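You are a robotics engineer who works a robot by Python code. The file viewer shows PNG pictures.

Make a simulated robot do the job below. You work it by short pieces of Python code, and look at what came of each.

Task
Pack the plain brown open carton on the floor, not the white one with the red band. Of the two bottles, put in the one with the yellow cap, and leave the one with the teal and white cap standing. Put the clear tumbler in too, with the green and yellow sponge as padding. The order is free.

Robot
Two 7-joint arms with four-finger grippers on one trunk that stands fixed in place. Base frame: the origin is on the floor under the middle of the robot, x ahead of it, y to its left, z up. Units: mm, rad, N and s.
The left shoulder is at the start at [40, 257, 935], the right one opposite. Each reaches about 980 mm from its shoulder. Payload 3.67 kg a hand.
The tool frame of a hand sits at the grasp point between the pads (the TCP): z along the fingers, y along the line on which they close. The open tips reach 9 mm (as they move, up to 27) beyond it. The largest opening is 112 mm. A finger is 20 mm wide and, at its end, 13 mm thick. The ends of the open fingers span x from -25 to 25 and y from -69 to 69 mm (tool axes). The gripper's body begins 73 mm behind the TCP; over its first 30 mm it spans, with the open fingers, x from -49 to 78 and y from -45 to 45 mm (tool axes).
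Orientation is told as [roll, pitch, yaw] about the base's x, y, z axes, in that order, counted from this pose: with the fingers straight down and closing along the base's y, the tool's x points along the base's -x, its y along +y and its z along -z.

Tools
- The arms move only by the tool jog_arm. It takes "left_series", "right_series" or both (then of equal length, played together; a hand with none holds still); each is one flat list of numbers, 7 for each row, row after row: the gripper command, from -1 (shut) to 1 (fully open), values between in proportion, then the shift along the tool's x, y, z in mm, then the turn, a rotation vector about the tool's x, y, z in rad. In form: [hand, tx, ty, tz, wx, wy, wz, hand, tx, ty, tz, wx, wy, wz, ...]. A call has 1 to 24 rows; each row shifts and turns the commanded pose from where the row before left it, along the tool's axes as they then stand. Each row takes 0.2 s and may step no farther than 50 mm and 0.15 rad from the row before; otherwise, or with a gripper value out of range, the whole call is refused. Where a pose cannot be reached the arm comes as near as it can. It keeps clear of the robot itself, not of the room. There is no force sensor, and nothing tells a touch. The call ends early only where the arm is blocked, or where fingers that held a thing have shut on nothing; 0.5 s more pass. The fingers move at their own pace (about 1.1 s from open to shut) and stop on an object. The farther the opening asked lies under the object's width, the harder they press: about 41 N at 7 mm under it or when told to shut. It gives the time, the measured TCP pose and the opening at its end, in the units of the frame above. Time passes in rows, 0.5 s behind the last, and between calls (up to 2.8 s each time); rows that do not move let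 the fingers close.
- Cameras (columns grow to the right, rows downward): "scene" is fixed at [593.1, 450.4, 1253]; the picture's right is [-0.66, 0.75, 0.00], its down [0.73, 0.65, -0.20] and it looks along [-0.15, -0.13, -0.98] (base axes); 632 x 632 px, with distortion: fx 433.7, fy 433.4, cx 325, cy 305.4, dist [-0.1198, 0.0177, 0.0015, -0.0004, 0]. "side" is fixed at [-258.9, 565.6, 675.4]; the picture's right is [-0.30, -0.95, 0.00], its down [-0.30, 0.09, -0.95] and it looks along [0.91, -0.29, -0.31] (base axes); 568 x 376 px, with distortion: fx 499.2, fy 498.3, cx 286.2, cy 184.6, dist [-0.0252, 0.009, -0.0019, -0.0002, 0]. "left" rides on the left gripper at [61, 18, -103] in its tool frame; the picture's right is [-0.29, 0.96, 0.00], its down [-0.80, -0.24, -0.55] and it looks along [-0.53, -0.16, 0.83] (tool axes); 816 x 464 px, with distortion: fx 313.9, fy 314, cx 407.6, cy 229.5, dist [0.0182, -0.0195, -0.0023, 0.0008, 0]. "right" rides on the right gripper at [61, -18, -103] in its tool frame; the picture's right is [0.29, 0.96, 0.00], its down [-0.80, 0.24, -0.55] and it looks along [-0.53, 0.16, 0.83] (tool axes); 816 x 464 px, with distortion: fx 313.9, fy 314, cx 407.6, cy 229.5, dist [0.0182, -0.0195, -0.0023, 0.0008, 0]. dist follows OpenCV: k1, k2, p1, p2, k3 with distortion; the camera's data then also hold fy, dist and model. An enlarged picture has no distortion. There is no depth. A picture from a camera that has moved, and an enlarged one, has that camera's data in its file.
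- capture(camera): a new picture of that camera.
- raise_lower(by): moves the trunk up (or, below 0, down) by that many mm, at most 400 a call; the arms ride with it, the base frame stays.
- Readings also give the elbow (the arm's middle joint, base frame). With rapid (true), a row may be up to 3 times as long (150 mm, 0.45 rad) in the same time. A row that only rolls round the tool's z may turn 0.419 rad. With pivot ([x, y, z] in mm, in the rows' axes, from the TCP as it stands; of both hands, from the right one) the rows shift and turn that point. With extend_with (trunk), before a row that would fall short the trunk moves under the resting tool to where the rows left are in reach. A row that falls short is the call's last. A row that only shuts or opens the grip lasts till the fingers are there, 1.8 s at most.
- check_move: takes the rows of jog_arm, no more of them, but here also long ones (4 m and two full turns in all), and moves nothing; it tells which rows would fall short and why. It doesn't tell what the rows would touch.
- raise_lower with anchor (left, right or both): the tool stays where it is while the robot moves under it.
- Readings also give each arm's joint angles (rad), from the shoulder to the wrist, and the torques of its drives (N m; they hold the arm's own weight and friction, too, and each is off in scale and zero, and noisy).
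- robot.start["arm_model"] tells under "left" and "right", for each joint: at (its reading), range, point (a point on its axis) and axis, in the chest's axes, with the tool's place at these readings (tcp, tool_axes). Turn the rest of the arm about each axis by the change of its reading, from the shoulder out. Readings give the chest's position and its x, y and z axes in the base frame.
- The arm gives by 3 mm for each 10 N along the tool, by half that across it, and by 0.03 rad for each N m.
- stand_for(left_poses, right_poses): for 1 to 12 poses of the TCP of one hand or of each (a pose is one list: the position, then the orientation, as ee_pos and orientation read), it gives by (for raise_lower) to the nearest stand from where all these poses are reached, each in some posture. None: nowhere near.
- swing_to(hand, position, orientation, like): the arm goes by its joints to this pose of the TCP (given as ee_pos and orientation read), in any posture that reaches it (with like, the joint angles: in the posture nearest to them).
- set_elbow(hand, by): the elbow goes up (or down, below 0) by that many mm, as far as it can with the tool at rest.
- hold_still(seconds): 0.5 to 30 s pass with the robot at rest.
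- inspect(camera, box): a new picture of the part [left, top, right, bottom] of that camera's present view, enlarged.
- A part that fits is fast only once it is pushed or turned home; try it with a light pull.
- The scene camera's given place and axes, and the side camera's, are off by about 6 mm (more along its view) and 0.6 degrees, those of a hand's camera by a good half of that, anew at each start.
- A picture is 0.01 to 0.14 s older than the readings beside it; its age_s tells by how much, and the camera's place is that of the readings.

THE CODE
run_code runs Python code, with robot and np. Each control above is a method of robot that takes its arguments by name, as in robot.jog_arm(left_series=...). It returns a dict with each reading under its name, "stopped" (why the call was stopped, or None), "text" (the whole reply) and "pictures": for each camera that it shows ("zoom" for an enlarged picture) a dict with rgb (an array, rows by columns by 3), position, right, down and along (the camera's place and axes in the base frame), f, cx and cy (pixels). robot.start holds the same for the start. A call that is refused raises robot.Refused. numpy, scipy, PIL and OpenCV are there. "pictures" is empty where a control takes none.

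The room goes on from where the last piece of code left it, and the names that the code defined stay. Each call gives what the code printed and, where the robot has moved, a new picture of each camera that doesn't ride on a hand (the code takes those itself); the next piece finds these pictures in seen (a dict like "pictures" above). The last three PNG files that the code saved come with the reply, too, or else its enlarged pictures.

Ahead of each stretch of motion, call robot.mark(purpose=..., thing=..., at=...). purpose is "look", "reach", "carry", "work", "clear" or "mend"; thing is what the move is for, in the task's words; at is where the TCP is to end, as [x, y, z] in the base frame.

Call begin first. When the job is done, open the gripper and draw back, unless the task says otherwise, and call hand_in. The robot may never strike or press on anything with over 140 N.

Request:
begin()

```text
The code runs in /workdir/runs/start0.
t: 0.0
left_ee_pos: [340.7, 517.6, 592.7]
left_orientation: [-0.003, 0.002, 0.0]
left_gripper_width: 111.8
left_joint angles: [-0.679, 0.948, 0.644, 2.164, 1.101, -1.721, 0.166]
left_joint torques: [5.53, 14.04, 9.97, 5.36, -0.01, -0.11, -0.03]
left_elbow: [-58.4, 550.8, 773.1]
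right_ee_pos: [596.6, 80.3, 617.4]
right_orientation: [-0.002, 0.0, 0.001]
right_gripper_width: 111.9
right_joint angles: [1.058, 0.023, -1.072, 1.218, 0.906, -1.782, 0.988]
right_joint torques: [34.54, -3.07, 6.97, 9.48, -0.19, -0.12, -0.19]
right_elbow: [355.8, -239.2, 773.5]
trunk travel left (down, up): [-57.0, 457.0]
chest position: [2.9, 2.9, 933.9]
chest axes: [[1.0, -0.0004, -0.0036], [0.0004, 1.0, -0.0024], [0.0036, 0.0024, 1.0]]
at 0 s; pictures: scene, side
```

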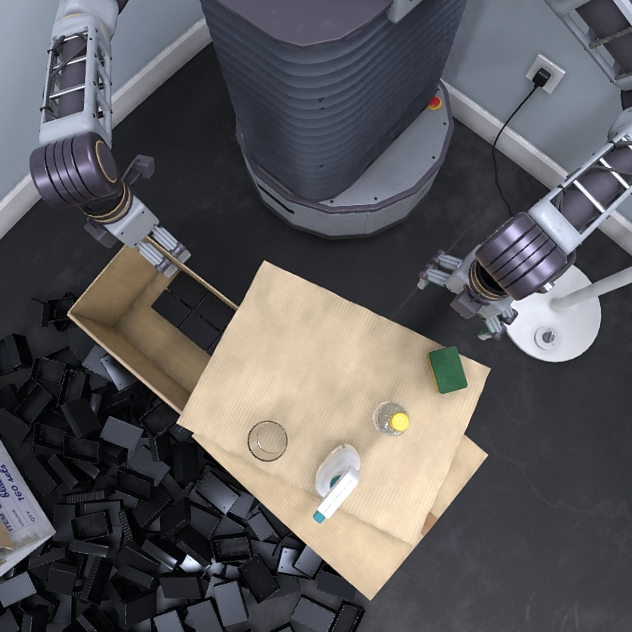

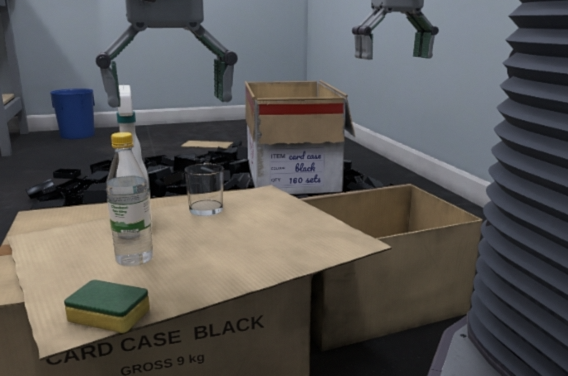

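```python
print(robot.start.keys())
print(robot.start['arm_model'])
from PIL import Image
import cv2
def save(p,name,s=1):
    a=p['rgb'] if isinstance(p,dict) else p
    im=Image.fromarray(np.array(a).astype(np.uint8))
    if s!=1: im=im.resize((int(im.width*s),int(im.height*s)),Image.LANCZOS)
    im.save(name)
L0=robot.capture(camera='left')['pictures']['left']
R0=robot.capture(camera='right')['pictures']['right']
print({k:v for k,v in L0.items() if k!='rgb'})
print({k:v for k,v in robot.start['pictures']['scene'].items() if k!='rgb'})
z=robot.inspect(camera='scene',box=[40,220,280,460])
print(z['text'])
Zc=z['pictures']['zoom']
print({k:v for k,v in Zc.items() if k!='rgb'},Zc['rgb'].shape)
save(L0,'l.png',1.5);save(R0,'r.png',1.5);save(Zc,'z.png')
```

```text
dict_keys(['stopped', 'text', 't', 'left_ee_pos', 'left_orientation', 'left_gripper_width', 'left_joint angles', 'left_joint torques', 'left_elbow', 'right_ee_pos', 'right_orientation', 'right_gripper_width', 'right_joint angles', 'right_joint torques', 'right_elbow', 'trunk travel left (down, up)', 'chest position', 'chest axes', 'pictures', 'arm_model'])
{'left': {'at': [-0.67893, 0.94771, 0.64385, 2.16403, 1.10165, -1.72107, 0.16563], 'range': [[-1.15192, 2.96706], [-0.40143, 2.56563], [-2.56563, 2.56563], [0.03491, 2.51327], [-2.86234, 2.86234], [-2.00713, 2.00713], [-3.00197, 3.00197]], 'point': [[36.7, 178.9, 1.5], [36.7, 254.3, 1.7], [-1.8, 340.1, -46.2], [-61.5, 551.5, -161.6], [70.0, 558.7, -156.1], [334.7, 514.1, -113.9], [335.0, 514.3, -168.9]], 'axis': [[0.0, -1.0, -0.0024], [0.7805, 0.0015, -0.6252], [0.3648, -0.8132, 0.4535], [0.0625, -0.4646, -0.8833], [-0.9742, 0.1639, -0.1551], [-0.1651, -0.9863, -0.0047], [-0.0061, -0.0038, 1.0]], 'slides': [False, False, False, False, False, False, False], 'tcp':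 [336.1, 515.0, -335.4], 'tool_axes': [[-1.0, 0.0004, -0.0061], [0.0003, 1.0, 0.0038], [0.0061, 0.0038, -1.0]]}, 'right': {'at': [1.05837, 0.02286, -1.07163, 1.21772, 0.9067, -1.7825, 0.98751], 'range': [[-1.15192, 2.96706], [-0.40143, 2.56563], [-2.56563, 2.56563], [0.03491, 2.51327], [-2.86234, 2.86234], [-2.00713, 2.00713], [-3.00197, 3.00197]], 'point': [[36.7, -183.3, 0.6], [36.7, -258.8, 0.4], [128.7, -261.0, -50.9], [351.6, -238.0, -157.5], [444.0, -144.2, -149.2], [589.9, 77.2, -90.4], [590.3, 77.4, -145.4]], 'axis': [[0.0, -1.0, -0.0024], [-0.4872, 0.0021, -0.8733], [0.873, -0.0216, -0.4872], [0.4183, -0.4804, 0.7709], [0.5371, 0.8152, 0.2166], [0.8346, -0.5508, 0.0035], [0.0065, 0.0035, -1.0]], 'slides': [False, False, False, False, False, False, False], 'tcp': [591.4, 78.0, -311.9], 'tool_axes': [[-1.0, 0.0001, -0.0065], [0.0001, 1.0, 0.0035], [0.0065, 0.0035, -1.0]]}}
{'position': array([279. , 535.9, 694.3]), 'right': array([ 2.890e-01,  9.573e-01, -4.000e-04]), 'down': array([ 0.7971, -0.2404,  0.5539]), 'along': array([ 0.5303, -0.1604, -0.8326]), 'f': 313.9, 'cx': 407.6, 'cy': 229.5, 'fy': 314.0, 'dist': array([ 0.0182, -0.0195, -0.0023,  0.0008,  0.    ]), 'model': 'radial', 'age_s': 0.044}
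{'position': array([ 593.1,  450.4, 1253. ]), 'right': array([-0.6623,  0.7493,  0.    ]), 'down': array([ 0.7343,  0.649 , -0.1991]), 'along': array([-0.1492, -0.1319, -0.98  ]), 'f': 433.7, 'cx': 325.0, 'cy': 305.4, 'fy': 433.4, 'dist': array([-0.1198,  0.0177,  0.0015, -0.0004,  0.    ]), 'model': 'radial', 'age_s': 0.096}
2.43 times; it has an f, cx and cy of its own
{'position': array([ 593.1,  450.4, 1253. ]), 'right': array([-0.6623,  0.7493,  0.    ]), 'down': array([ 0.7343,  0.649 , -0.1991]), 'along': array([-0.1492, -0.1319, -0.98  ]), 'f': 1052.0, 'cx': 741.3, 'cy': 225.7, 'age_s': 0.096} (632, 632, 3)
at 0 s; pictures: l.png, r.png, z.png
```

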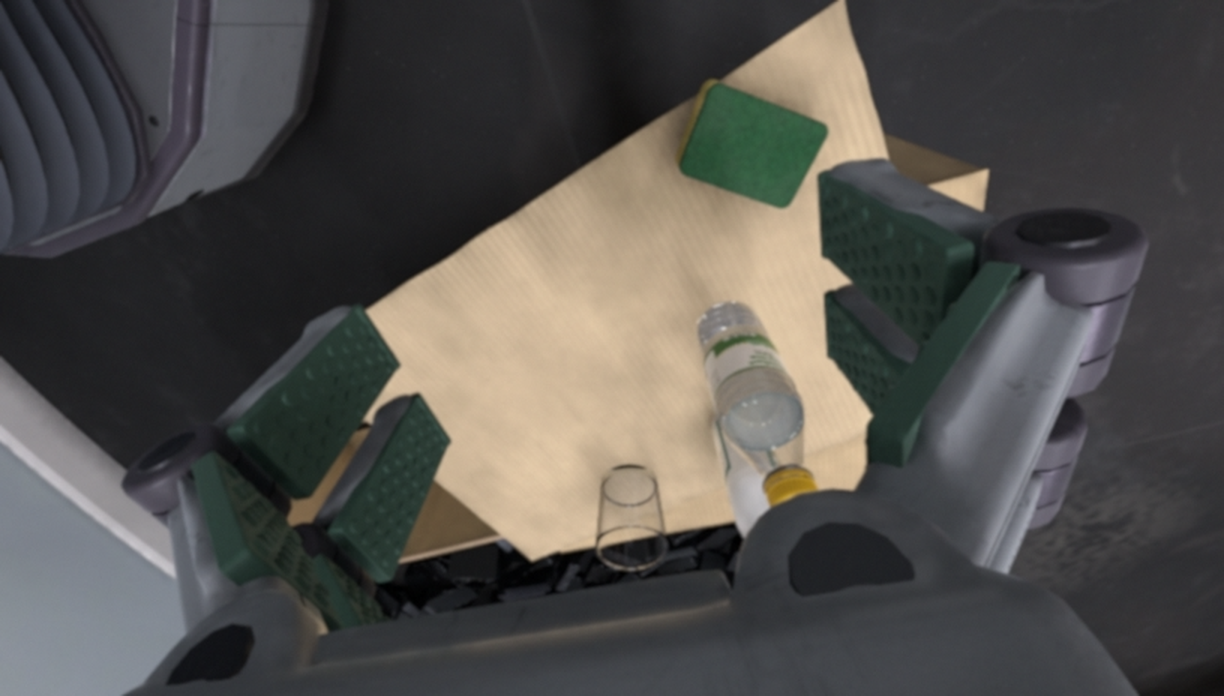

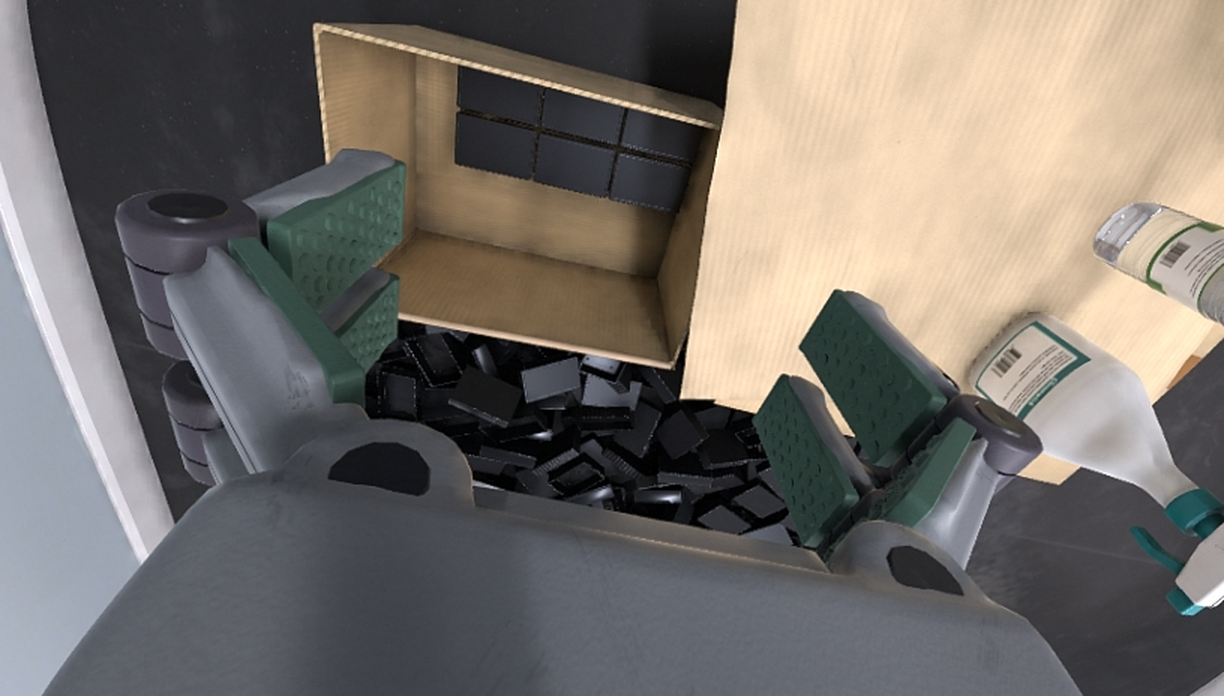

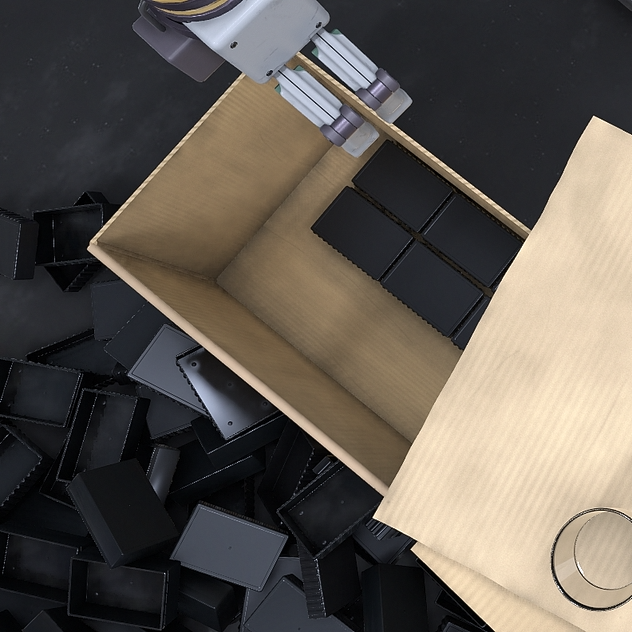

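```python
S0=robot.start['pictures']['scene']; D0=robot.start['pictures']['side']
def Kmat(p): return np.array([[p['f'],0,p['cx']],[0,p.get('fy',p['f']),p['cy']],[0,0,1.]])
def Rc(p): return np.array([p['right'],p['down'],p['along']],float)
def ray(p,u,v):
    d=p.get('dist'); 
    d=np.zeros(5) if d is None else np.array(d,float)
    n=cv2.undistortPointsIter(np.array([[[u,v]]],float),Kmat(p),d,None,None,(3,100,1e-9))[0,0]
    r=Rc(p).T@np.array([n[0],n[1],1]); return np.array(p['position'],float), r/np.linalg.norm(r)
def atz(p,u,v,z):
    o,r=ray(p,u,v); return o+r*(z-o[2])/r[2]
def proj(p,P):
    P=np.atleast_2d(np.array(P,float)); d=p.get('dist'); d=np.zeros(5) if d is None else np.array(d,float)
    C=(P-np.array(p['position']))@Rc(p).T
    return cv2.projectPoints(C,np.zeros(3),np.zeros(3),Kmat(p),d)[0][:,0]
def tri(*obs):
    A=np.zeros((3,3));b=np.zeros(3);rs=[]
    for p,u,v in obs:
        o,r=ray(p,u,v);M=np.eye(3)-np.outer(r,r);A+=M;b+=M@o;rs.append((o,M))
    P=np.linalg.solve(A,b)
    return P.round(1),[round(float(np.linalg.norm(M@(P-o))),1) for o,M in rs]
def zoom(cam,box,name=None):
    p=robot.inspect(camera=cam,box=box)['pictures']['zoom']
    if name: save(p,name)
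    return p
Zs=zoom('scene',[230,320,510,600],'a.png')
Zd=zoom('side',[30,70,270,350],'b.png')
Zd2=zoom('side',[260,150,520,370],'c.png')
print(Zs['rgb'].shape,Zd['rgb'].shape,Zd2['rgb'].shape)
```

```text
(632, 632, 3) (377, 568, 3) (377, 568, 3)
at 0 s; pictures: a.png, b.png, c.png
```

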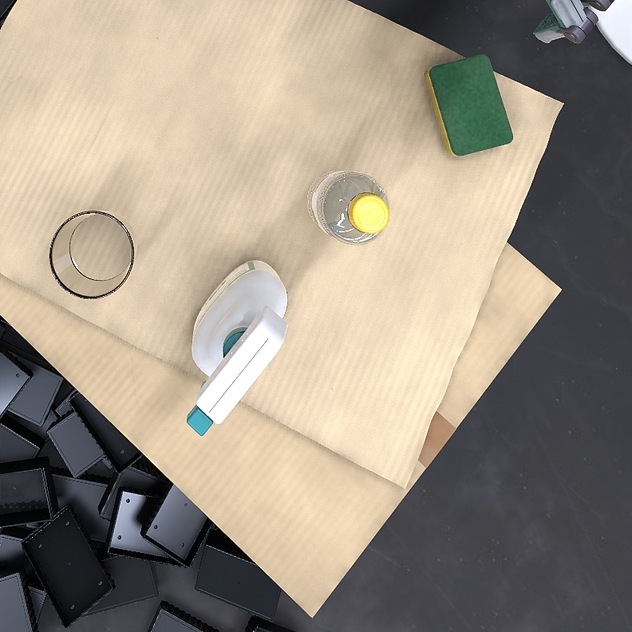

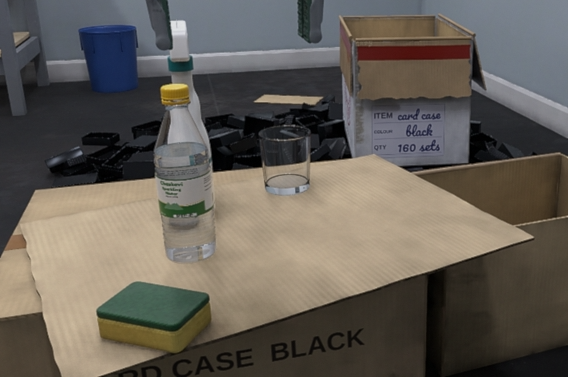

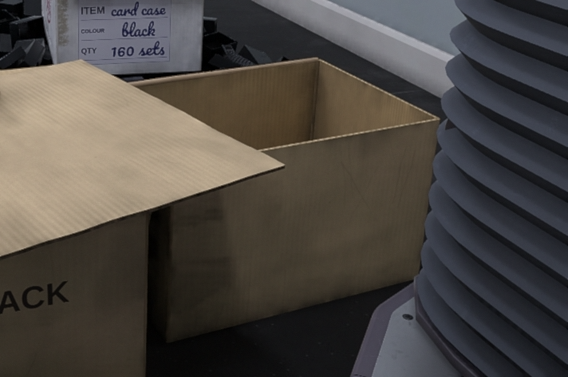

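```python
print('board corner near right',tri((S0,264,260),(D0,391,247),(Zc,595,116),(Zd2,285,165)))
print('board far right',tri((Zc,373,518),(Zd2,82,60),(R0,682/1.5,398/1.5)))
print('board near left',tri((Zs,564,103),(D0,40,358),(L0,843/1.5,-2/1.5)))
print('carton far right',tri((Zc,89,246),(Zd2,318,58)))
print('carton near right',tri((R0,315/1.5,24/1.5),(Zd2,440,119)))
print('cap',tri((Zs,370,214),(Zd,174.5,87)))
print('floor far right',tri((Zc,216,280),(R0,415/1.5,230/1.5)))
print('cases far right',tri((Zc,311,229),(R0,455/1.5,164/1.5)))
print('cases far 2',tri((Zc,381,283),(R0,533/1.5,180/1.5)))
print('cases far 3',tri((Zc,451,338),(R0,609/1.5,197/1.5)))
Zg=zoom('side',[160,150,250,225],'a.png')
Zb=zoom('side',[50,120,210,280],'b.png')
Zr=zoom('right',[190,0,500,260],'c.png')
```

```text
board corner near right (array([458.8, 143.2, 289.6]), [0.7, 0.7, 2.0, 1.4])
board far right (array([860.1, 249.2, 287.7]), [1.8, 2.5, 3.3])
board near left (array([308. , 696.2, 288.9]), [0.7, 2.0, 2.3])
carton far right (array([ 873.9, -147.6,  249. ]), [1.9, 1.9])
carton near right (array([ 601.9, -173.4,  247.2]), [1.6, 1.6])
cap (array([545.6, 579.4, 505.5]), [1.8, 1.8])
floor far right (array([ 877.3, -160. ,  -15.7]), [5.2, 5.2])
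cases far right (array([ 753.2, -108.6,    0.8]), [2.3, 2.3])
cases far 2 (array([742.7,   3.7,   2.2]), [1.3, 1.3])
cases far 3 (array([731.8, 117. ,  14. ]), [0.2, 0.2])
at 0 s; pictures: a.png, b.png, c.png
```

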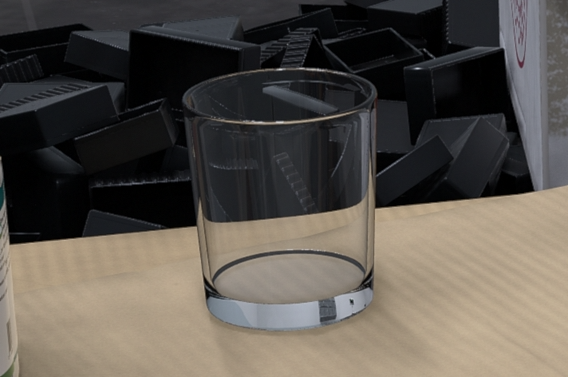

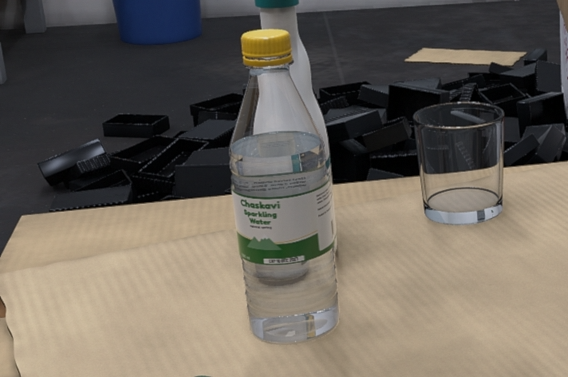

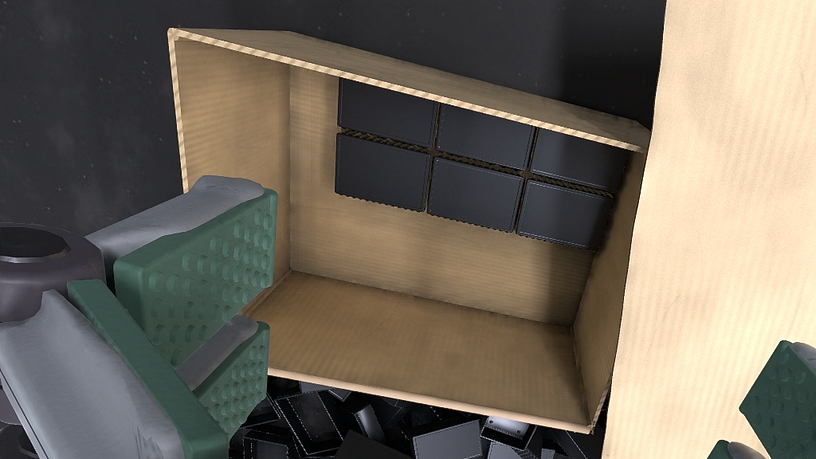

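```python
np.set_printoptions(suppress=True,precision=3)
print('rim R', [atz(Zr,*uv,248).round() for uv in [(168,29),(590,433),(645,150),(270,378),(184,190),(613,370)]])
print('rim S', [atz(Zc,*uv,248).round() for uv in [(89,246),(388,496),(529,230),(297,52),(245,73)]])
print('floor R', [atz(Zr,*uv,4).round() for uv in [(291,271),(572,325),(290,32),(291,62),(636,120)]])
print('floor S', [atz(Zc,*uv,4).round() for uv in [(216,280),(331,147),(411,444)]])
print('side floor',[atz(Zd2,*uv,0).round() for uv in [(167,342),(413,280)]])
for z in (10,20,30,40):
    print(z,'cases R',[atz(Zr,*uv,z).round() for uv in [(335,192),(424,211),(513,232),(597,250),(337,133),(340,80)]])
    print(z,'cases S',[atz(Zc,*uv,z).round() for uv in [(311,229),(379,281),(448,337),(347,186),(388,139)]])
A=zoom('scene',[130,265,240,375],'a.png')
B=zoom('right',[295,35,475,150],'b.png')
C=zoom('scene',[415,335,485,405],'c.png')
```

```text
rim R [array([ 601., -176.,  248.]), array([846., 233., 248.]), array([577., 177., 248.]), array([874., -93., 248.]), array([ 712., -168.,  248.]), array([768., 228., 248.])]
rim S [array([ 875., -146.,  248.]), array([848., 239., 248.]), array([580., 163., 248.]), array([ 603., -139.,  248.]), array([ 653., -162.,  248.])]
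floor R [array([ 871., -154.,    4.]), array([838., 231.,   4.]), array([ 601., -174.,    4.]), array([ 629., -171.,    4.]), array([573., 214.,   4.])]
floor S [array([ 870., -146.,    4.]), array([ 663., -161.,    4.]), array([851., 166.,   4.])]
side floor [array([579., 221.,   0.]), array([ 604., -164.,    0.])]
10 cases R [array([ 751., -108.,   10.]), array([742.,   0.,  10.]), array([735., 114.,  10.]), array([726., 224.,  10.]), array([ 684., -113.,   10.]), array([ 630., -116.,   10.])]
10 cases S [array([ 750., -103.,   10.]), array([741.,   4.,  10.]), array([734., 112.,  10.]), array([ 684., -108.,   10.]), array([ 609., -113.,   10.])]
20 cases R [array([ 748., -106.,   20.]), array([739.,   1.,  20.]), array([732., 113.,  20.]), array([723., 222.,  20.]), array([ 682., -111.,   20.]), array([ 628., -114.,   20.])]
20 cases S [array([749., -98.,  20.]), array([739.,   7.,  20.]), array([732., 115.,  20.]), array([ 684., -104.,   20.]), array([ 609., -109.,   20.])]
30 cases R [array([ 745., -103.,   30.]), array([736.,   2.,  30.]), array([729., 112.,  30.]), array([720., 220.,  30.]), array([ 680., -108.,   30.]), array([ 627., -111.,   30.])]
30 cases S [array([748., -94.,  30.]), array([738.,  11.,  30.]), array([731., 118.,  30.]), array([683., -99.,  30.]), array([ 609., -104.,   30.])]
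40 cases R [array([ 742., -101.,   40.]), array([733.,   3.,  40.]), array([726., 111.,  40.]), array([718., 217.,  40.]), array([ 678., -106.,   40.]), array([ 626., -109.,   40.])]
40 cases S [array([746., -89.,  40.]), array([737.,  15.,  40.]), array([730., 121.,  40.]), array([682., -95.,  40.]), array([ 609., -100.,   40.])]
at 0 s; pictures: a.png, b.png, c.png
```

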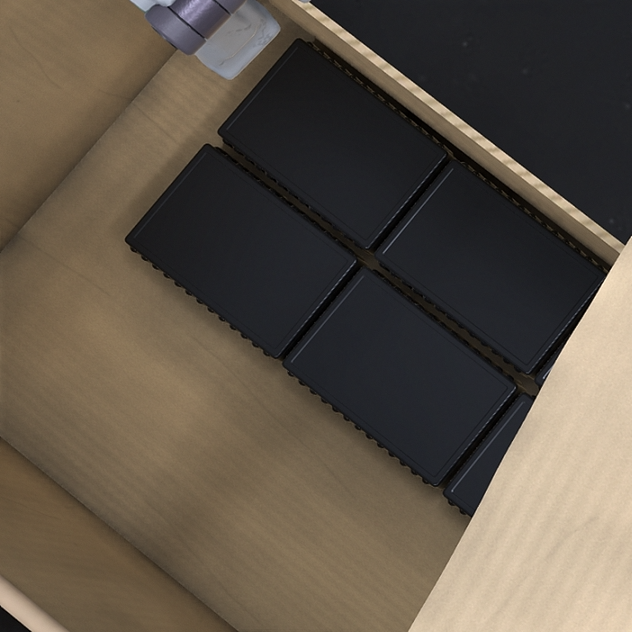

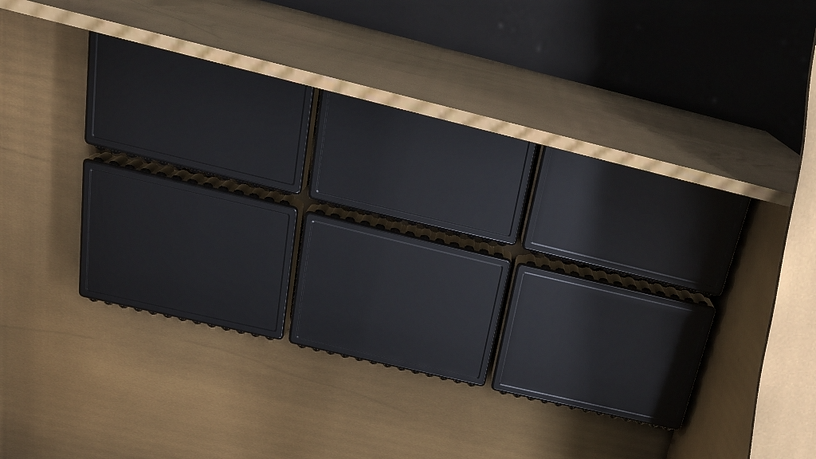

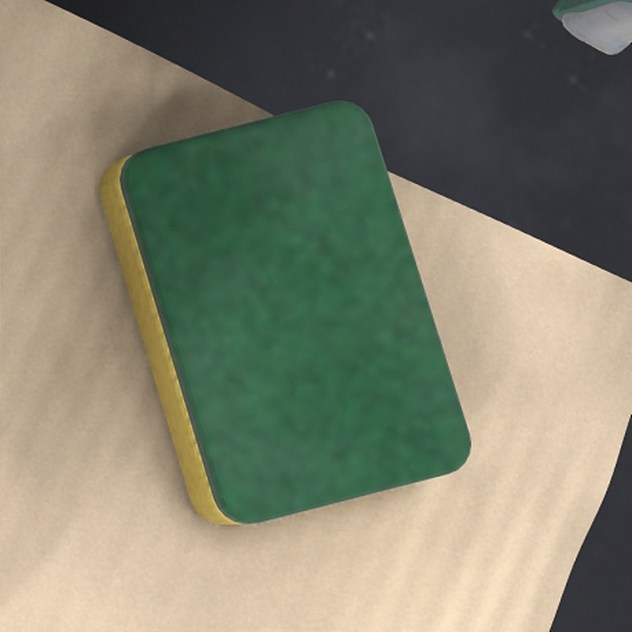

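```python
def sf(hand,pose):
    try:
        r=robot.stand_for(**{hand+'_poses':[list(map(float,pose))]})
        return r
    except robot.Refused as e:
        return str(e)
print(sf('right',[800,0,70,0,0,0]))
print(sf('right',[680,-50,230,0,0,0]))
print(sf('right',[680,-50,230,0,-0.5,0]))
print(sf('right',[680,-50,100,0,-0.5,0]))
print(sf('left',[770,350,350,0,0,0]))
print(sf('left',[380,600,305,0,0,0]))
print(sf('left',[545,580,490,0,0,0]))
```

```text
{'stopped': None, 'text': 'by: None', 'by': None, 'pictures': {}}
{'stopped': None, 'text': 'by: None', 'by': None, 'pictures': {}}
{'stopped': None, 'text': 'by: None', 'by': None, 'pictures': {}}
{'stopped': None, 'text': 'by: None', 'by': None, 'pictures': {}}
{'stopped': None, 'text': 'by: None', 'by': None, 'pictures': {}}
{'stopped': None, 'text': 'by: 0.0', 'by': 0.0, 'pictures': {}}
{'stopped': None, 'text': 'by: 0.0', 'by': 0.0, 'pictures': {}}
at 0 s; pictures: scene, side
```

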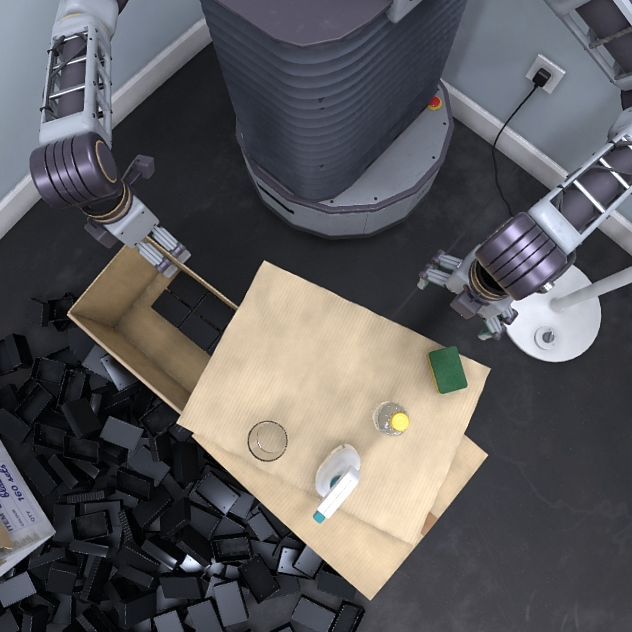

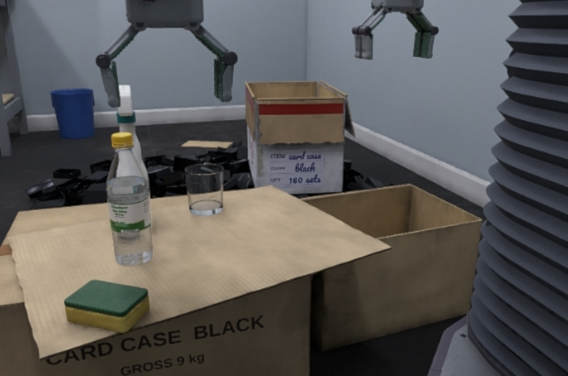

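```python
import time
t=time.time()
for hand,y in (('right',-80),('left',100)):
  for x in (640,700,760):
    for pitch in (0,-0.3,-0.6,0.6):
        out=[]
        for z in (450,400,350,300,250,200,150):
            r=sf(hand,[x,y,z,0,pitch,0]); out.append((z,r['by']))
            if r['by'] is None: break
        print(hand,x,y,pitch,out)
print(time.time()-t)
print(robot.check_move(right_series=[1,-80,-150,450,0,0,0])['text'])
```

```text
right 640 -80 0 [(450, 0.0), (400, 0.0), (350, None)]
right 640 -80 -0.3 [(450, 0.0), (400, 0.0), (350, 0.0), (300, 0.0), (250, None)]
right 640 -80 -0.6 [(450, 0.0), (400, 0.0), (350, 0.0), (300, 0.0), (250, 0.0), (200, None)]
right 640 -80 0.6 [(450, None)]
right 700 -80 0 [(450, None)]
right 700 -80 -0.3 [(450, 0.0), (400, 0.0), (350, None)]
right 700 -80 -0.6 [(450, 0.0), (400, 0.0), (350, 0.0), (300, None)]
right 700 -80 0.6 [(450, None)]
right 760 -80 0 [(450, None)]
right 760 -80 -0.3 [(450, None)]
right 760 -80 -0.6 [(450, 0.0), (400, 0.0), (350, None)]
right 760 -80 0.6 [(450, None)]
left 640 100 0 [(450, None)]
left 640 100 -0.3 [(450, 100.0), (400, 100.0), (350, 0.0), (300, 0.0), (250, None)]
left 640 100 -0.6 [(450, 0.0), (400, 0.0), (350, 0.0), (300, 0.0), (250, 0.0), (200, None)]
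left 640 100 0.6 [(450, None)]
left 700 100 0 [(450, None)]
left 700 100 -0.3 [(450, None)]
left 700 100 -0.6 [(450, 100.0), (400, None)]
left 700 100 0.6 [(450, None)]
left 760 100 0 [(450, None)]
left 760 100 -0.3 [(450, None)]
left 760 100 -0.6 [(450, None)]
left 760 100 0.6 [(450, None)]
5.620509624481201
right hand would fall short: row 1 (row 1: the arm is stretched; short by 181.0 mm and 0.0 rad; no clear posture reaches the last pose from here; with extend_with the robot looks for a place from which the rows are in reach)
at 0 s; pictures: scene, side
```

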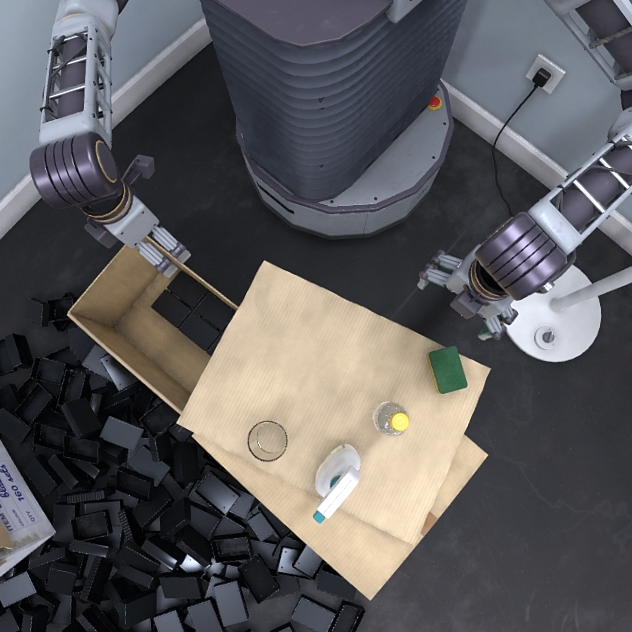

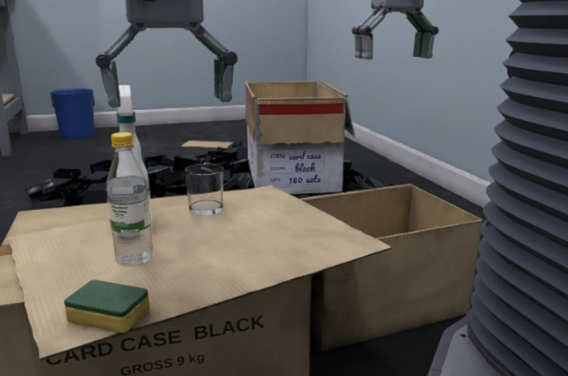

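```python
from scipy.spatial.transform import Rotation as Rot
AM=robot.start['arm_model']
def fk(hand,q,pts=False):
    m=AM[hand]; R=np.eye(3); t=np.zeros(3); P=[]
    for i in range(7):
        a=np.array(m['axis'][i]); a/=np.linalg.norm(a); p=np.array(m['point'][i])
        P.append(R@p+t)
        Ri=Rot.from_rotvec(a*(q[i]-m['at'][i])).as_matrix()
        t=t+R@(p-Ri@p); R=R@Ri
    T=R@np.array(m['tcp'])+t; A=R@np.array(m['tool_axes']).T
    return (T,A,P) if pts else (T,A)
for e in (0.035,0.1,0.2,0.3,0.4,0.5):
    q=list(AM['left']['at']); q[3]=e
    T,A_,P=fk('left',q,True); print(e,np.linalg.norm(P[5]-P[1]),np.linalg.norm(T-P[5]))
G1=zoom('scene',[70,140,210,280],'a.png')
G2=zoom('side',[80,0,250,112],'b.png')
G3=zoom('side',[340,0,445,70],'c.png')
for dz in (250,270,290,310,330,350):
    print(dz,robot.check_move(right_series=[1,-44,-160,dz,0,0,0])['text'])
```

```text
0.035 752.0806574754321 221.50625273341606
0.1 753.3594276967593 221.50625273341615
0.2 753.7791393555578 221.50625273341612
0.3 752.3223683597656 221.50625273341603
0.4 748.9928000270963 221.5062527334161
0.5 743.798858747284 221.50625273341603
250 every row is in reach
270 every row is in reach
290 every row is in reach
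310 every row is in reach
330 every row is in reach
350 right hand would fall short: row 1 (row 1: the arm is stretched; short by 24.0 mm and 0.0 rad; the last pose is in reach with the trunk moved by -50.0 mm; with extend_with the robot looks for a place from which the rows are in reach)
at 0 s; pictures: scene, side, a.png, b.png, c.png
```

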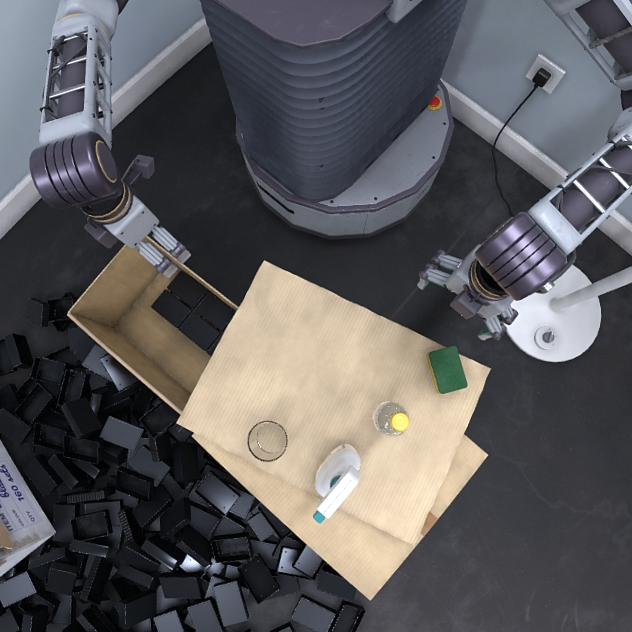

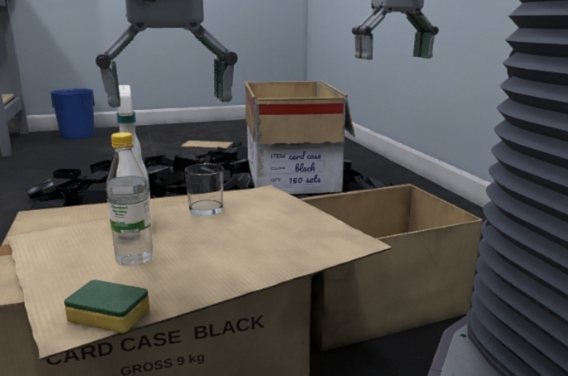

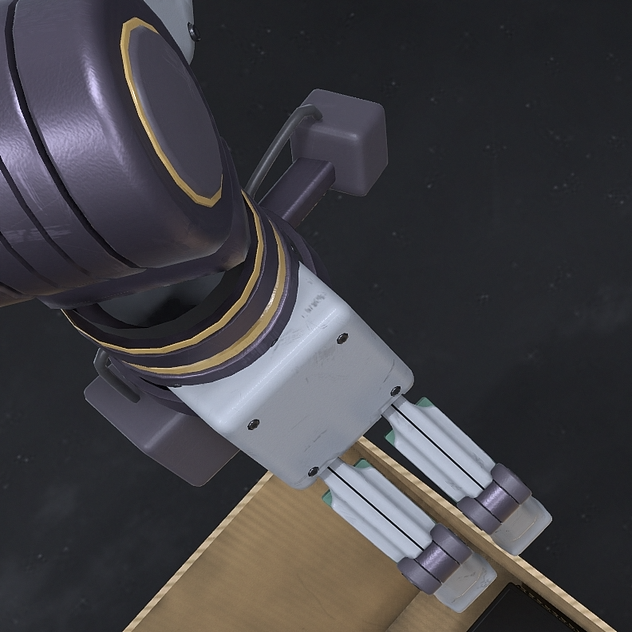

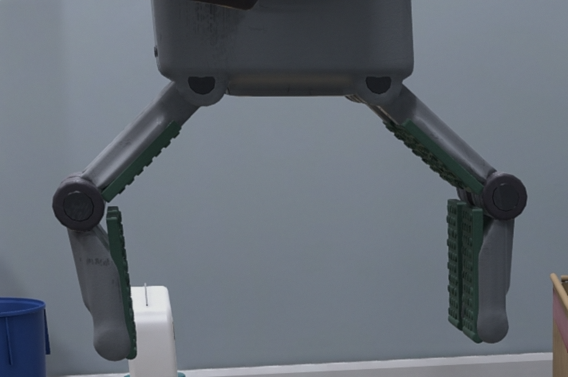

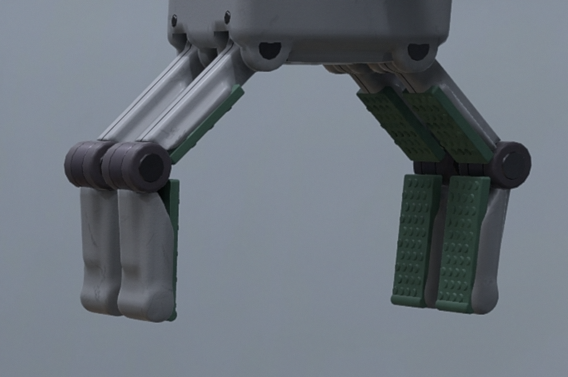

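```python
R0m=np.diag([-1.,1,-1])
def Rof(o): return Rot.from_euler('xyz',o).as_matrix()@R0m
def oof(R): return Rot.from_matrix(R@R0m.T).as_euler('xyz')
def atplane(p,u,v,P0,n):
    o,r=ray(p,u,v); n=np.array(n,float); return o+r*((np.array(P0)-o)@n)/(r@n)
TR=np.array(robot.start['right_ee_pos']);RR=Rof(robot.start['right_orientation'])
TL=np.array(robot.start['left_ee_pos']);RL=Rof(robot.start['left_orientation'])
for nm,uv,y in [('body br',(414,380),42),('body bl',(300,488),42),('body tl',(176,392),40),('body tr',(325,283),42),('box a',(198,486),22),('box b',(150,447),22),('box c',(238,455),22),('cam a',(387,168),-6),('cam b',(366,196),-4),('cam c',(384,110),-10),('knuckle',(533,490),70),('knuckle',(403,577),70)]:
    P=atplane(G1,*uv,TR+RR[:,1]*y,RR[:,1]); print(nm,(RR.T@(P-TR)).round())
for nm,uv,x in [('body l',(153,30),20),('body r',(413,50),28),('body bottom',(290,96),28),('joint',(203,106),26),('cam low',(245,9),55),('tip',(115,360),20),('tip',(492,342),20),('kn',(53,203),20),('kn',(528,195),25)]:
    P=atplane(G2,*uv,TL+RL[:,0]*x,RL[:,0]); print(nm,(RL.T@(P-TL)).round())
Tg=zoom('scene',[237,411,297,471],'a.png')
Sp=zoom('side',[55,270,160,340],'b.png')
Lp=zoom('left',[410,35,590,150],'c.png')
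```

```text
body br [ 24.  42. -78.]
body bl [-28.  42. -79.]
body tl [ -27.   40. -158.]
body tr [  25.   42. -149.]
box a [-49.  22. -89.]
box b [ -47.   22. -121.]
box c [-33.  22. -86.]
cam a [ 70.  -6. -99.]
cam b [ 58.  -4. -99.]
cam c [  81.  -10. -116.]
knuckle [ 25.  70. -16.]
knuckle [-28.  70. -40.]
body l [ 20.  42. -95.]
body r [ 28. -38. -89.]
body bottom [ 28.   2. -75.]
joint [ 26.  29. -72.]
cam low [  55.   15. -100.]
tip [20. 64.  8.]
tip [ 20. -62.   8.]
kn [ 20.  78. -43.]
kn [ 25. -76. -42.]
at 0 s; pictures: a.png, b.png, c.png
```

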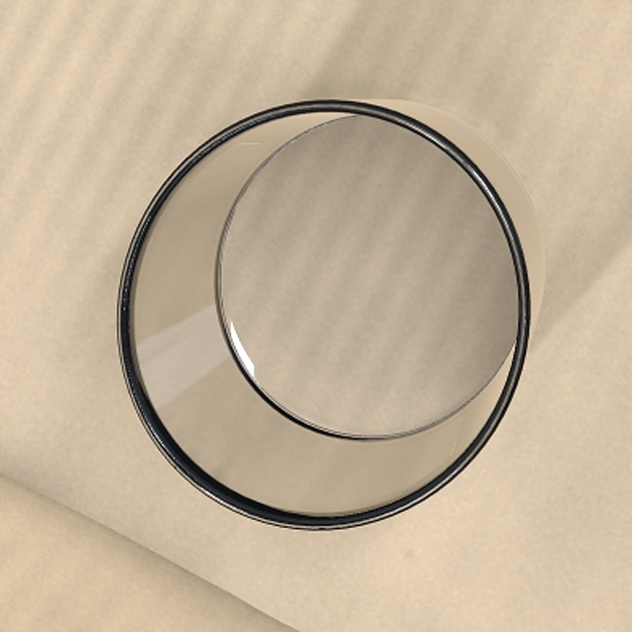

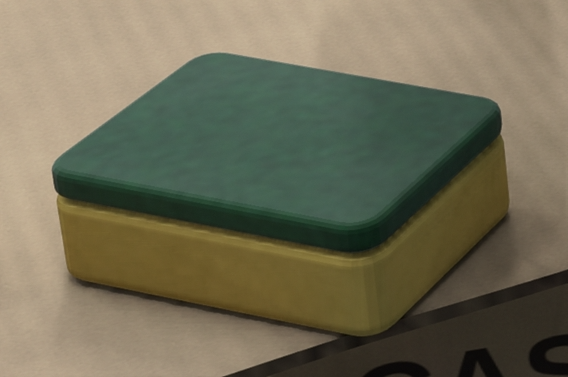

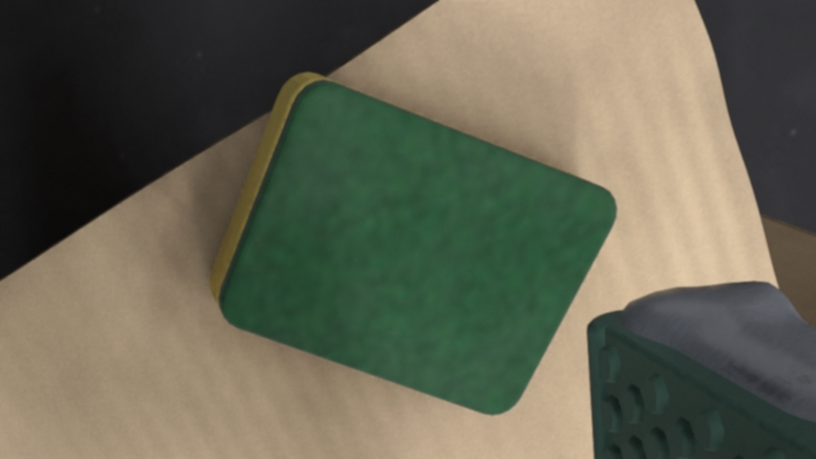

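```python
def isect(a,b,c,d):
    l1=np.cross([*a,1],[*b,1]);l2=np.cross([*c,1],[*d,1]);p=np.cross(l1,l2);return p[:2]/p[2]
def quad(E): return [isect(*E[i-1],*E[i]) for i in range(4)]
# edges: near long, left short, far long, right short
qL=quad([((340,82),(600,184)),((612,226),(518,401)),((480,412),(240,329)),((221,297),(299,96))])
qS=quad([((375,125),(469,432)),((452,472),(255,522)),((217,503),(123,183)),((137,151),(330,101))])
qD=quad([((355,222),(62,171)),((58,158),(195,59)),((230,53),(485,96)),((494,112),(388,213))])
for a,b,c in zip(qL,qS,qD): print(tri((Lp,*a),(C,*b),(Sp,*c)),tri((Lp,*a),(Sp,*c)))
PL=np.array([atz(Lp,*a,321) for a in qL]);PS=np.array([atz(C,*a,321) for a in qS])
for P in (PL,PS):
    d=(P[1]-P[0]+P[2]-P[3])/2; w=(P[3]-P[0]+P[2]-P[1])/2
    print(P.mean(0),np.linalg.norm(d),np.linalg.norm(w),np.degrees(np.arctan2(d[1],d[0])))
c0=PL[0]+0.04*(PL[2]-PL[0])
print('sponge corner top/bottom',atplane(Sp,372,220,c0,[1,0,0]),atplane(Sp,372,335,c0,[1,0,0]))
from scipy.optimize import least_squares
def circ(c,r,n=720):
    a=np.linspace(0,2*np.pi,n); return np.c_[c[0]+r*np.cos(a),c[1]+r*np.sin(a),np.full(n,c[2])]
def fitcirc(obs,x0):
    def res(x):
        out=[]
        for p,pts in obs:
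            for uv in pts:
                P=atz(p,*uv,x[2]); o,r=ray(p,*uv); n=(P[:2]-x[:2]); d=np.linalg.norm(n); n/=d
                w=1/np.sqrt(1+((r[:2]@n)/r[2])**2)
                out.append((d-x[3])*w)
        return out
    s=least_squares(res,x0); return s.x,s.fun.round(1)
print('rim',fitcirc([(Tg,[(117,316),(325,99),(531,310),(322,530)]),(Zg,[(182,98),(377,93),(280,68),(280,126)])],[770,350,375,40]))
print('base',[atz(Zg,*uv,289) for uv in [(207,303),(374,298),(292,334)]])
Bs=zoom('scene',[365,392,420,447],'a.png'); Bd=zoom('side',[90,125,160,175],'b.png'); Bl=zoom('left',[380,190,600,390],'c.png')
```

```text
(array([327.4, 596. , 322.2]), [1.9, 1.0, 0.9]) (array([326.8, 595.4, 322.7]), [1.4, 1.4])
(array([381.4, 674.2, 320.9]), [1.9, 0.4, 1.6]) (array([382. , 674.2, 320.4]), [1.7, 1.7])
(array([435. , 637.5, 320.3]), [2.5, 0.7, 2.3]) (array([436.6, 637.8, 318.9]), [2.3, 2.3])
(array([381.2, 560.3, 321. ]), [3.5, 0.2, 3.3]) (array([381.1, 560.2, 321. ]), [3.4, 3.4])
[381.199 614.545 321.   ] 95.12249559549709 65.58986084868123 55.026863250093996
[381.044 617.358 321.   ] 93.78742225798946 64.96468529654261 55.27206176285552
sponge corner top/bottom [331.275 597.514 321.896] [331.275 600.619 290.113]
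rim (array([737.027, 428.89 , 382.826,  39.725]), array([ 0.4,  0.4, -0.7, -0.9,  1.1, -0.7,  0.7,  1.1]))
base [array([752.678, 463.384, 289.   ]), array([737.092, 394.209, 289.   ]), array([706.364, 434.26 , 289.   ])]
at 0 s; pictures: a.png, b.png, c.png
```

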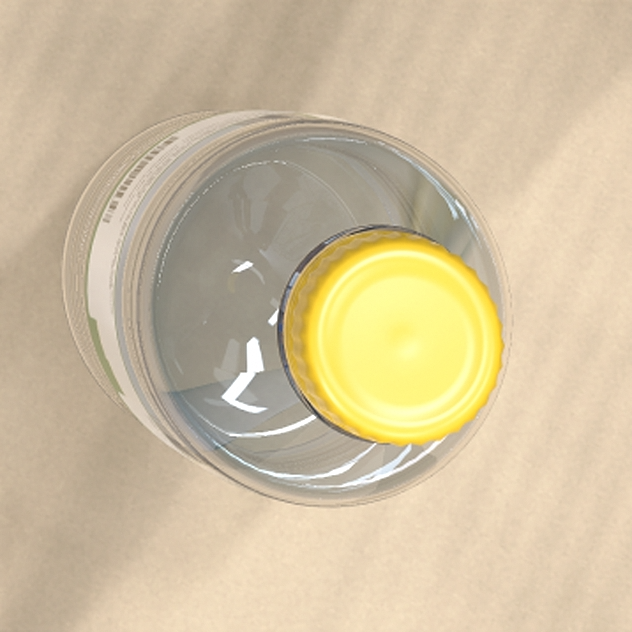

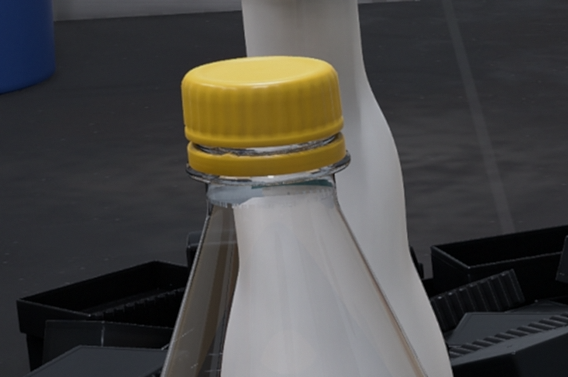

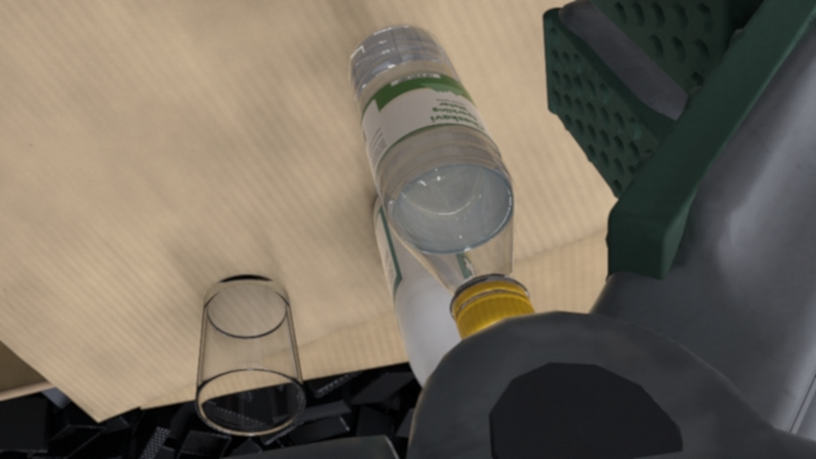

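```python
from scipy.spatial.transform import Slerp
from scipy.interpolate import PchipInterpolator
ST=dict(robot.start)
def upd(r):
    for k,v in r.items():
        if k not in('pictures',): ST[k]=v
    return r
def pose(h): return np.array(ST[h+'_ee_pos'],float),Rof(ST[h+'_orientation'])
def Rd(roll,pitch,yaw): return Rof(np.radians([roll,pitch,yaw]))
def gcmd(w): return float(np.clip(w/56-1,-1,1))
def path(p0,R0,wps,n=None,vmax=42,wmax=0.12):
    P=np.array([p0]+[w[0] for w in wps],float); Rs=Rot.from_matrix([R0]+[w[1] for w in wps])
    seg=[max(np.linalg.norm(P[i+1]-P[i])/vmax,(Rs[i].inv()*Rs[i+1]).magnitude()/wmax,1e-3) for i in range(len(wps))]
    u=np.r_[0,np.cumsum(seg)]
    if n is None: n=int(np.ceil(u[-1]*1.08))+2
    k=np.arange(n); v=np.minimum(1,np.minimum(k+1,n-k)/3.); s=np.clip(np.cumsum(v)/v.sum()*u[-1],0,u[-1])
    f=PchipInterpolator(u,P); sl=Slerp(u,Rs)
    return [(f(x),sl(x).as_matrix()) for x in s]
def rows(p0,R0,pts,g):
    out=[];p,R=np.array(p0,float),R0
    gs=g if hasattr(g,'__len__') else [g]*len(pts)
    for (q,Q),gg in zip(pts,gs):
        out+=[float(gg),*map(float,R.T@(q-p)),*map(float,Rot.from_matrix(R.T@Q).as_rotvec())];p,R=q,Q
    return out
def stat(r):
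    a=np.array(r).reshape(-1,7); return len(a),np.linalg.norm(a[:,1:4],axis=1).max().round(1),np.linalg.norm(a[:,4:],axis=1).max().round(3)
def show(r,h='left'):
    print('stopped',r['stopped'],'| pos',r[h+'_ee_pos'],'ori',np.degrees(r[h+'_orientation']).round(1),'w',r[h+'_gripper_width'],'q',r[h+'_joint angles'],'elbow',r[h+'_elbow'],'chest',r['chest position'])
def camat(h,p,R):
    base=R0 if h=='right' else L0; T,Q=(TR,RR) if h=='right' else (TL,RL)
    c=dict(base); M=R@Q.T
    c['position']=p+M@(base['position']-T)
    for k in('right','down','along'): c[k]=M@base[k]
    return c
pv=np.array([635,-215,425.]); Rv=Rd(15,-28,50)
c=camat('right',pv,Rv); print(c['position'],Rv[:,2])
print(proj(c,[[645,115,25],[645,115,170],[589,115,248],[620,115,320],[640,0,25],[640,0,250],[640,115,400]]).round())
print(sf('right',[*(pv+[0,0,57]),*oof(Rv)])['by'])
pr,Rr=pose('right');pl,Rl=pose('left')
up=np.array([0,0,57.])
rr=rows(pr,Rr,path(pr,Rr,[(pv+up,Rv)],n=12),1)
Rs_=Rd(0,-15,-35)
pg=np.array([381,615,322.]); pre=pg-Rs_[:,2]*60
rl=rows(pl,Rl,path(pl,Rl,[(pre+up,Rs_)],n=12),1)
print(stat(rr),stat(rl),robot.check_move(left_series=rl,right_series=rr)['text'])
for P,R in [([737,429,388],Rd(0,-15,4)),([737,429,470],Rd(0,-15,4)),([546,579,495],Rd(0,-15,0))]:
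    print(robot.check_move(left_series=rows(pl,Rl,[(np.array(P)+up,R)],1))['text'])
```

```text
[ 605.558 -318.844  478.313] [ 0.093  0.514 -0.853]
[[440. 102.]
 [451. 167.]
 [495. 199.]
 [483. 248.]
 [426.  45.]
 [446. 167.]
 [479. 306.]]
0.0
(12, np.float64(32.7), np.float64(0.108)) (12, np.float64(19.1), np.float64(0.066)) every row is in reach
every row is in reach
every row is in reach
every row is in reach
at 0 s; pictures: scene, side
```

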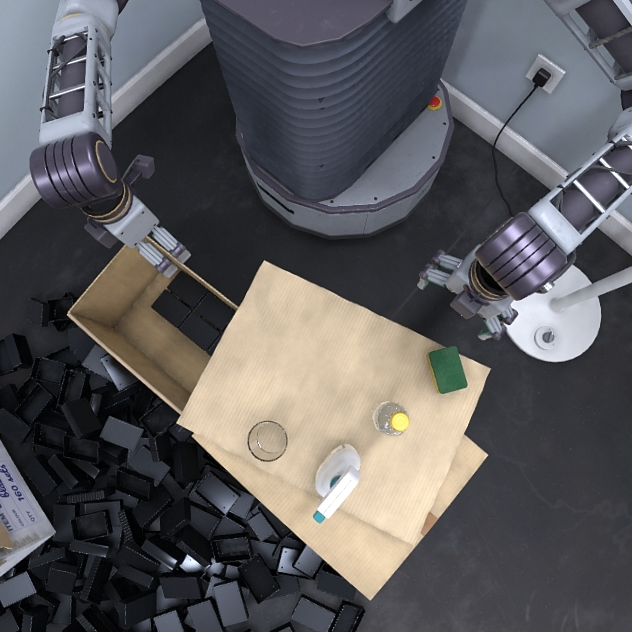

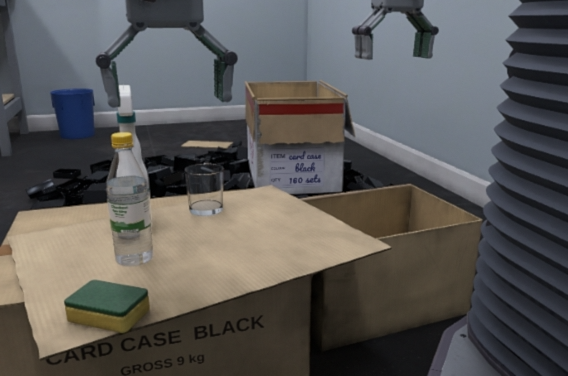

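```python
Rv=Rd(21,-28,50); pv=np.array([632,-215,425.])
robot.mark(purpose='reach',thing='green and yellow sponge',at=[float(x) for x in pg])
r=upd(robot.raise_lower(by=-57)); show(r); print(r['trunk travel left (down, up)'])
R1=zoom('right',[190,0,500,260])
pr,Rr=pose('right');pl,Rl=pose('left')
rr=rows(pr,Rr,path(pr,Rr,[(pv,Rv)],n=12),1)
rl=rows(pl,Rl,path(pl,Rl,[(pre,Rs_)],n=12),1)
r=upd(robot.jog_arm(left_series=rl,right_series=rr)); show(r); show(r,'right'); print(r['pictures'].keys(),r['trunk travel left (down, up)'])
L1=robot.capture(camera='left')['pictures']['left']; R2=robot.capture(camera='right')['pictures']['right']
save(L1,'a.png',1.5);save(R2,'b.png',1.5)
```

```text
stopped None | pos [339.7, 516.8, 538.6] ori [-0.2  0.1 -0.1] w 111.8 q [-0.675, 0.946, 0.641, 2.164, 1.101, -1.723, 0.166] elbow [-59.3, 554.3, 717.2] chest [3.8, 1.1, 879.9]
[0.0, 514.0]
stopped None | pos [367.9, 624.3, 382.9] ori [  0.2 -14.8 -34.9] w 111.8 q [-0.611, 0.913, 0.45, 1.635, 1.22, -1.192, -0.888] elbow [-52.5, 540.6, 696.8] chest [2.5, 0.9, 878.5]
stopped None | pos [629.4, -215.8, 425.7] ori [ 20.9 -28.1  50. ] w 111.9 q [0.686, 0.651, -0.789, 1.239, 1.484, -1.29, -0.733] elbow [244.0, -451.0, 668.2] chest [2.5, 0.9, 878.5]
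dict_keys([]) [0.0, 514.0]
at 5 s; pictures: scene, side, a.png, b.png
```

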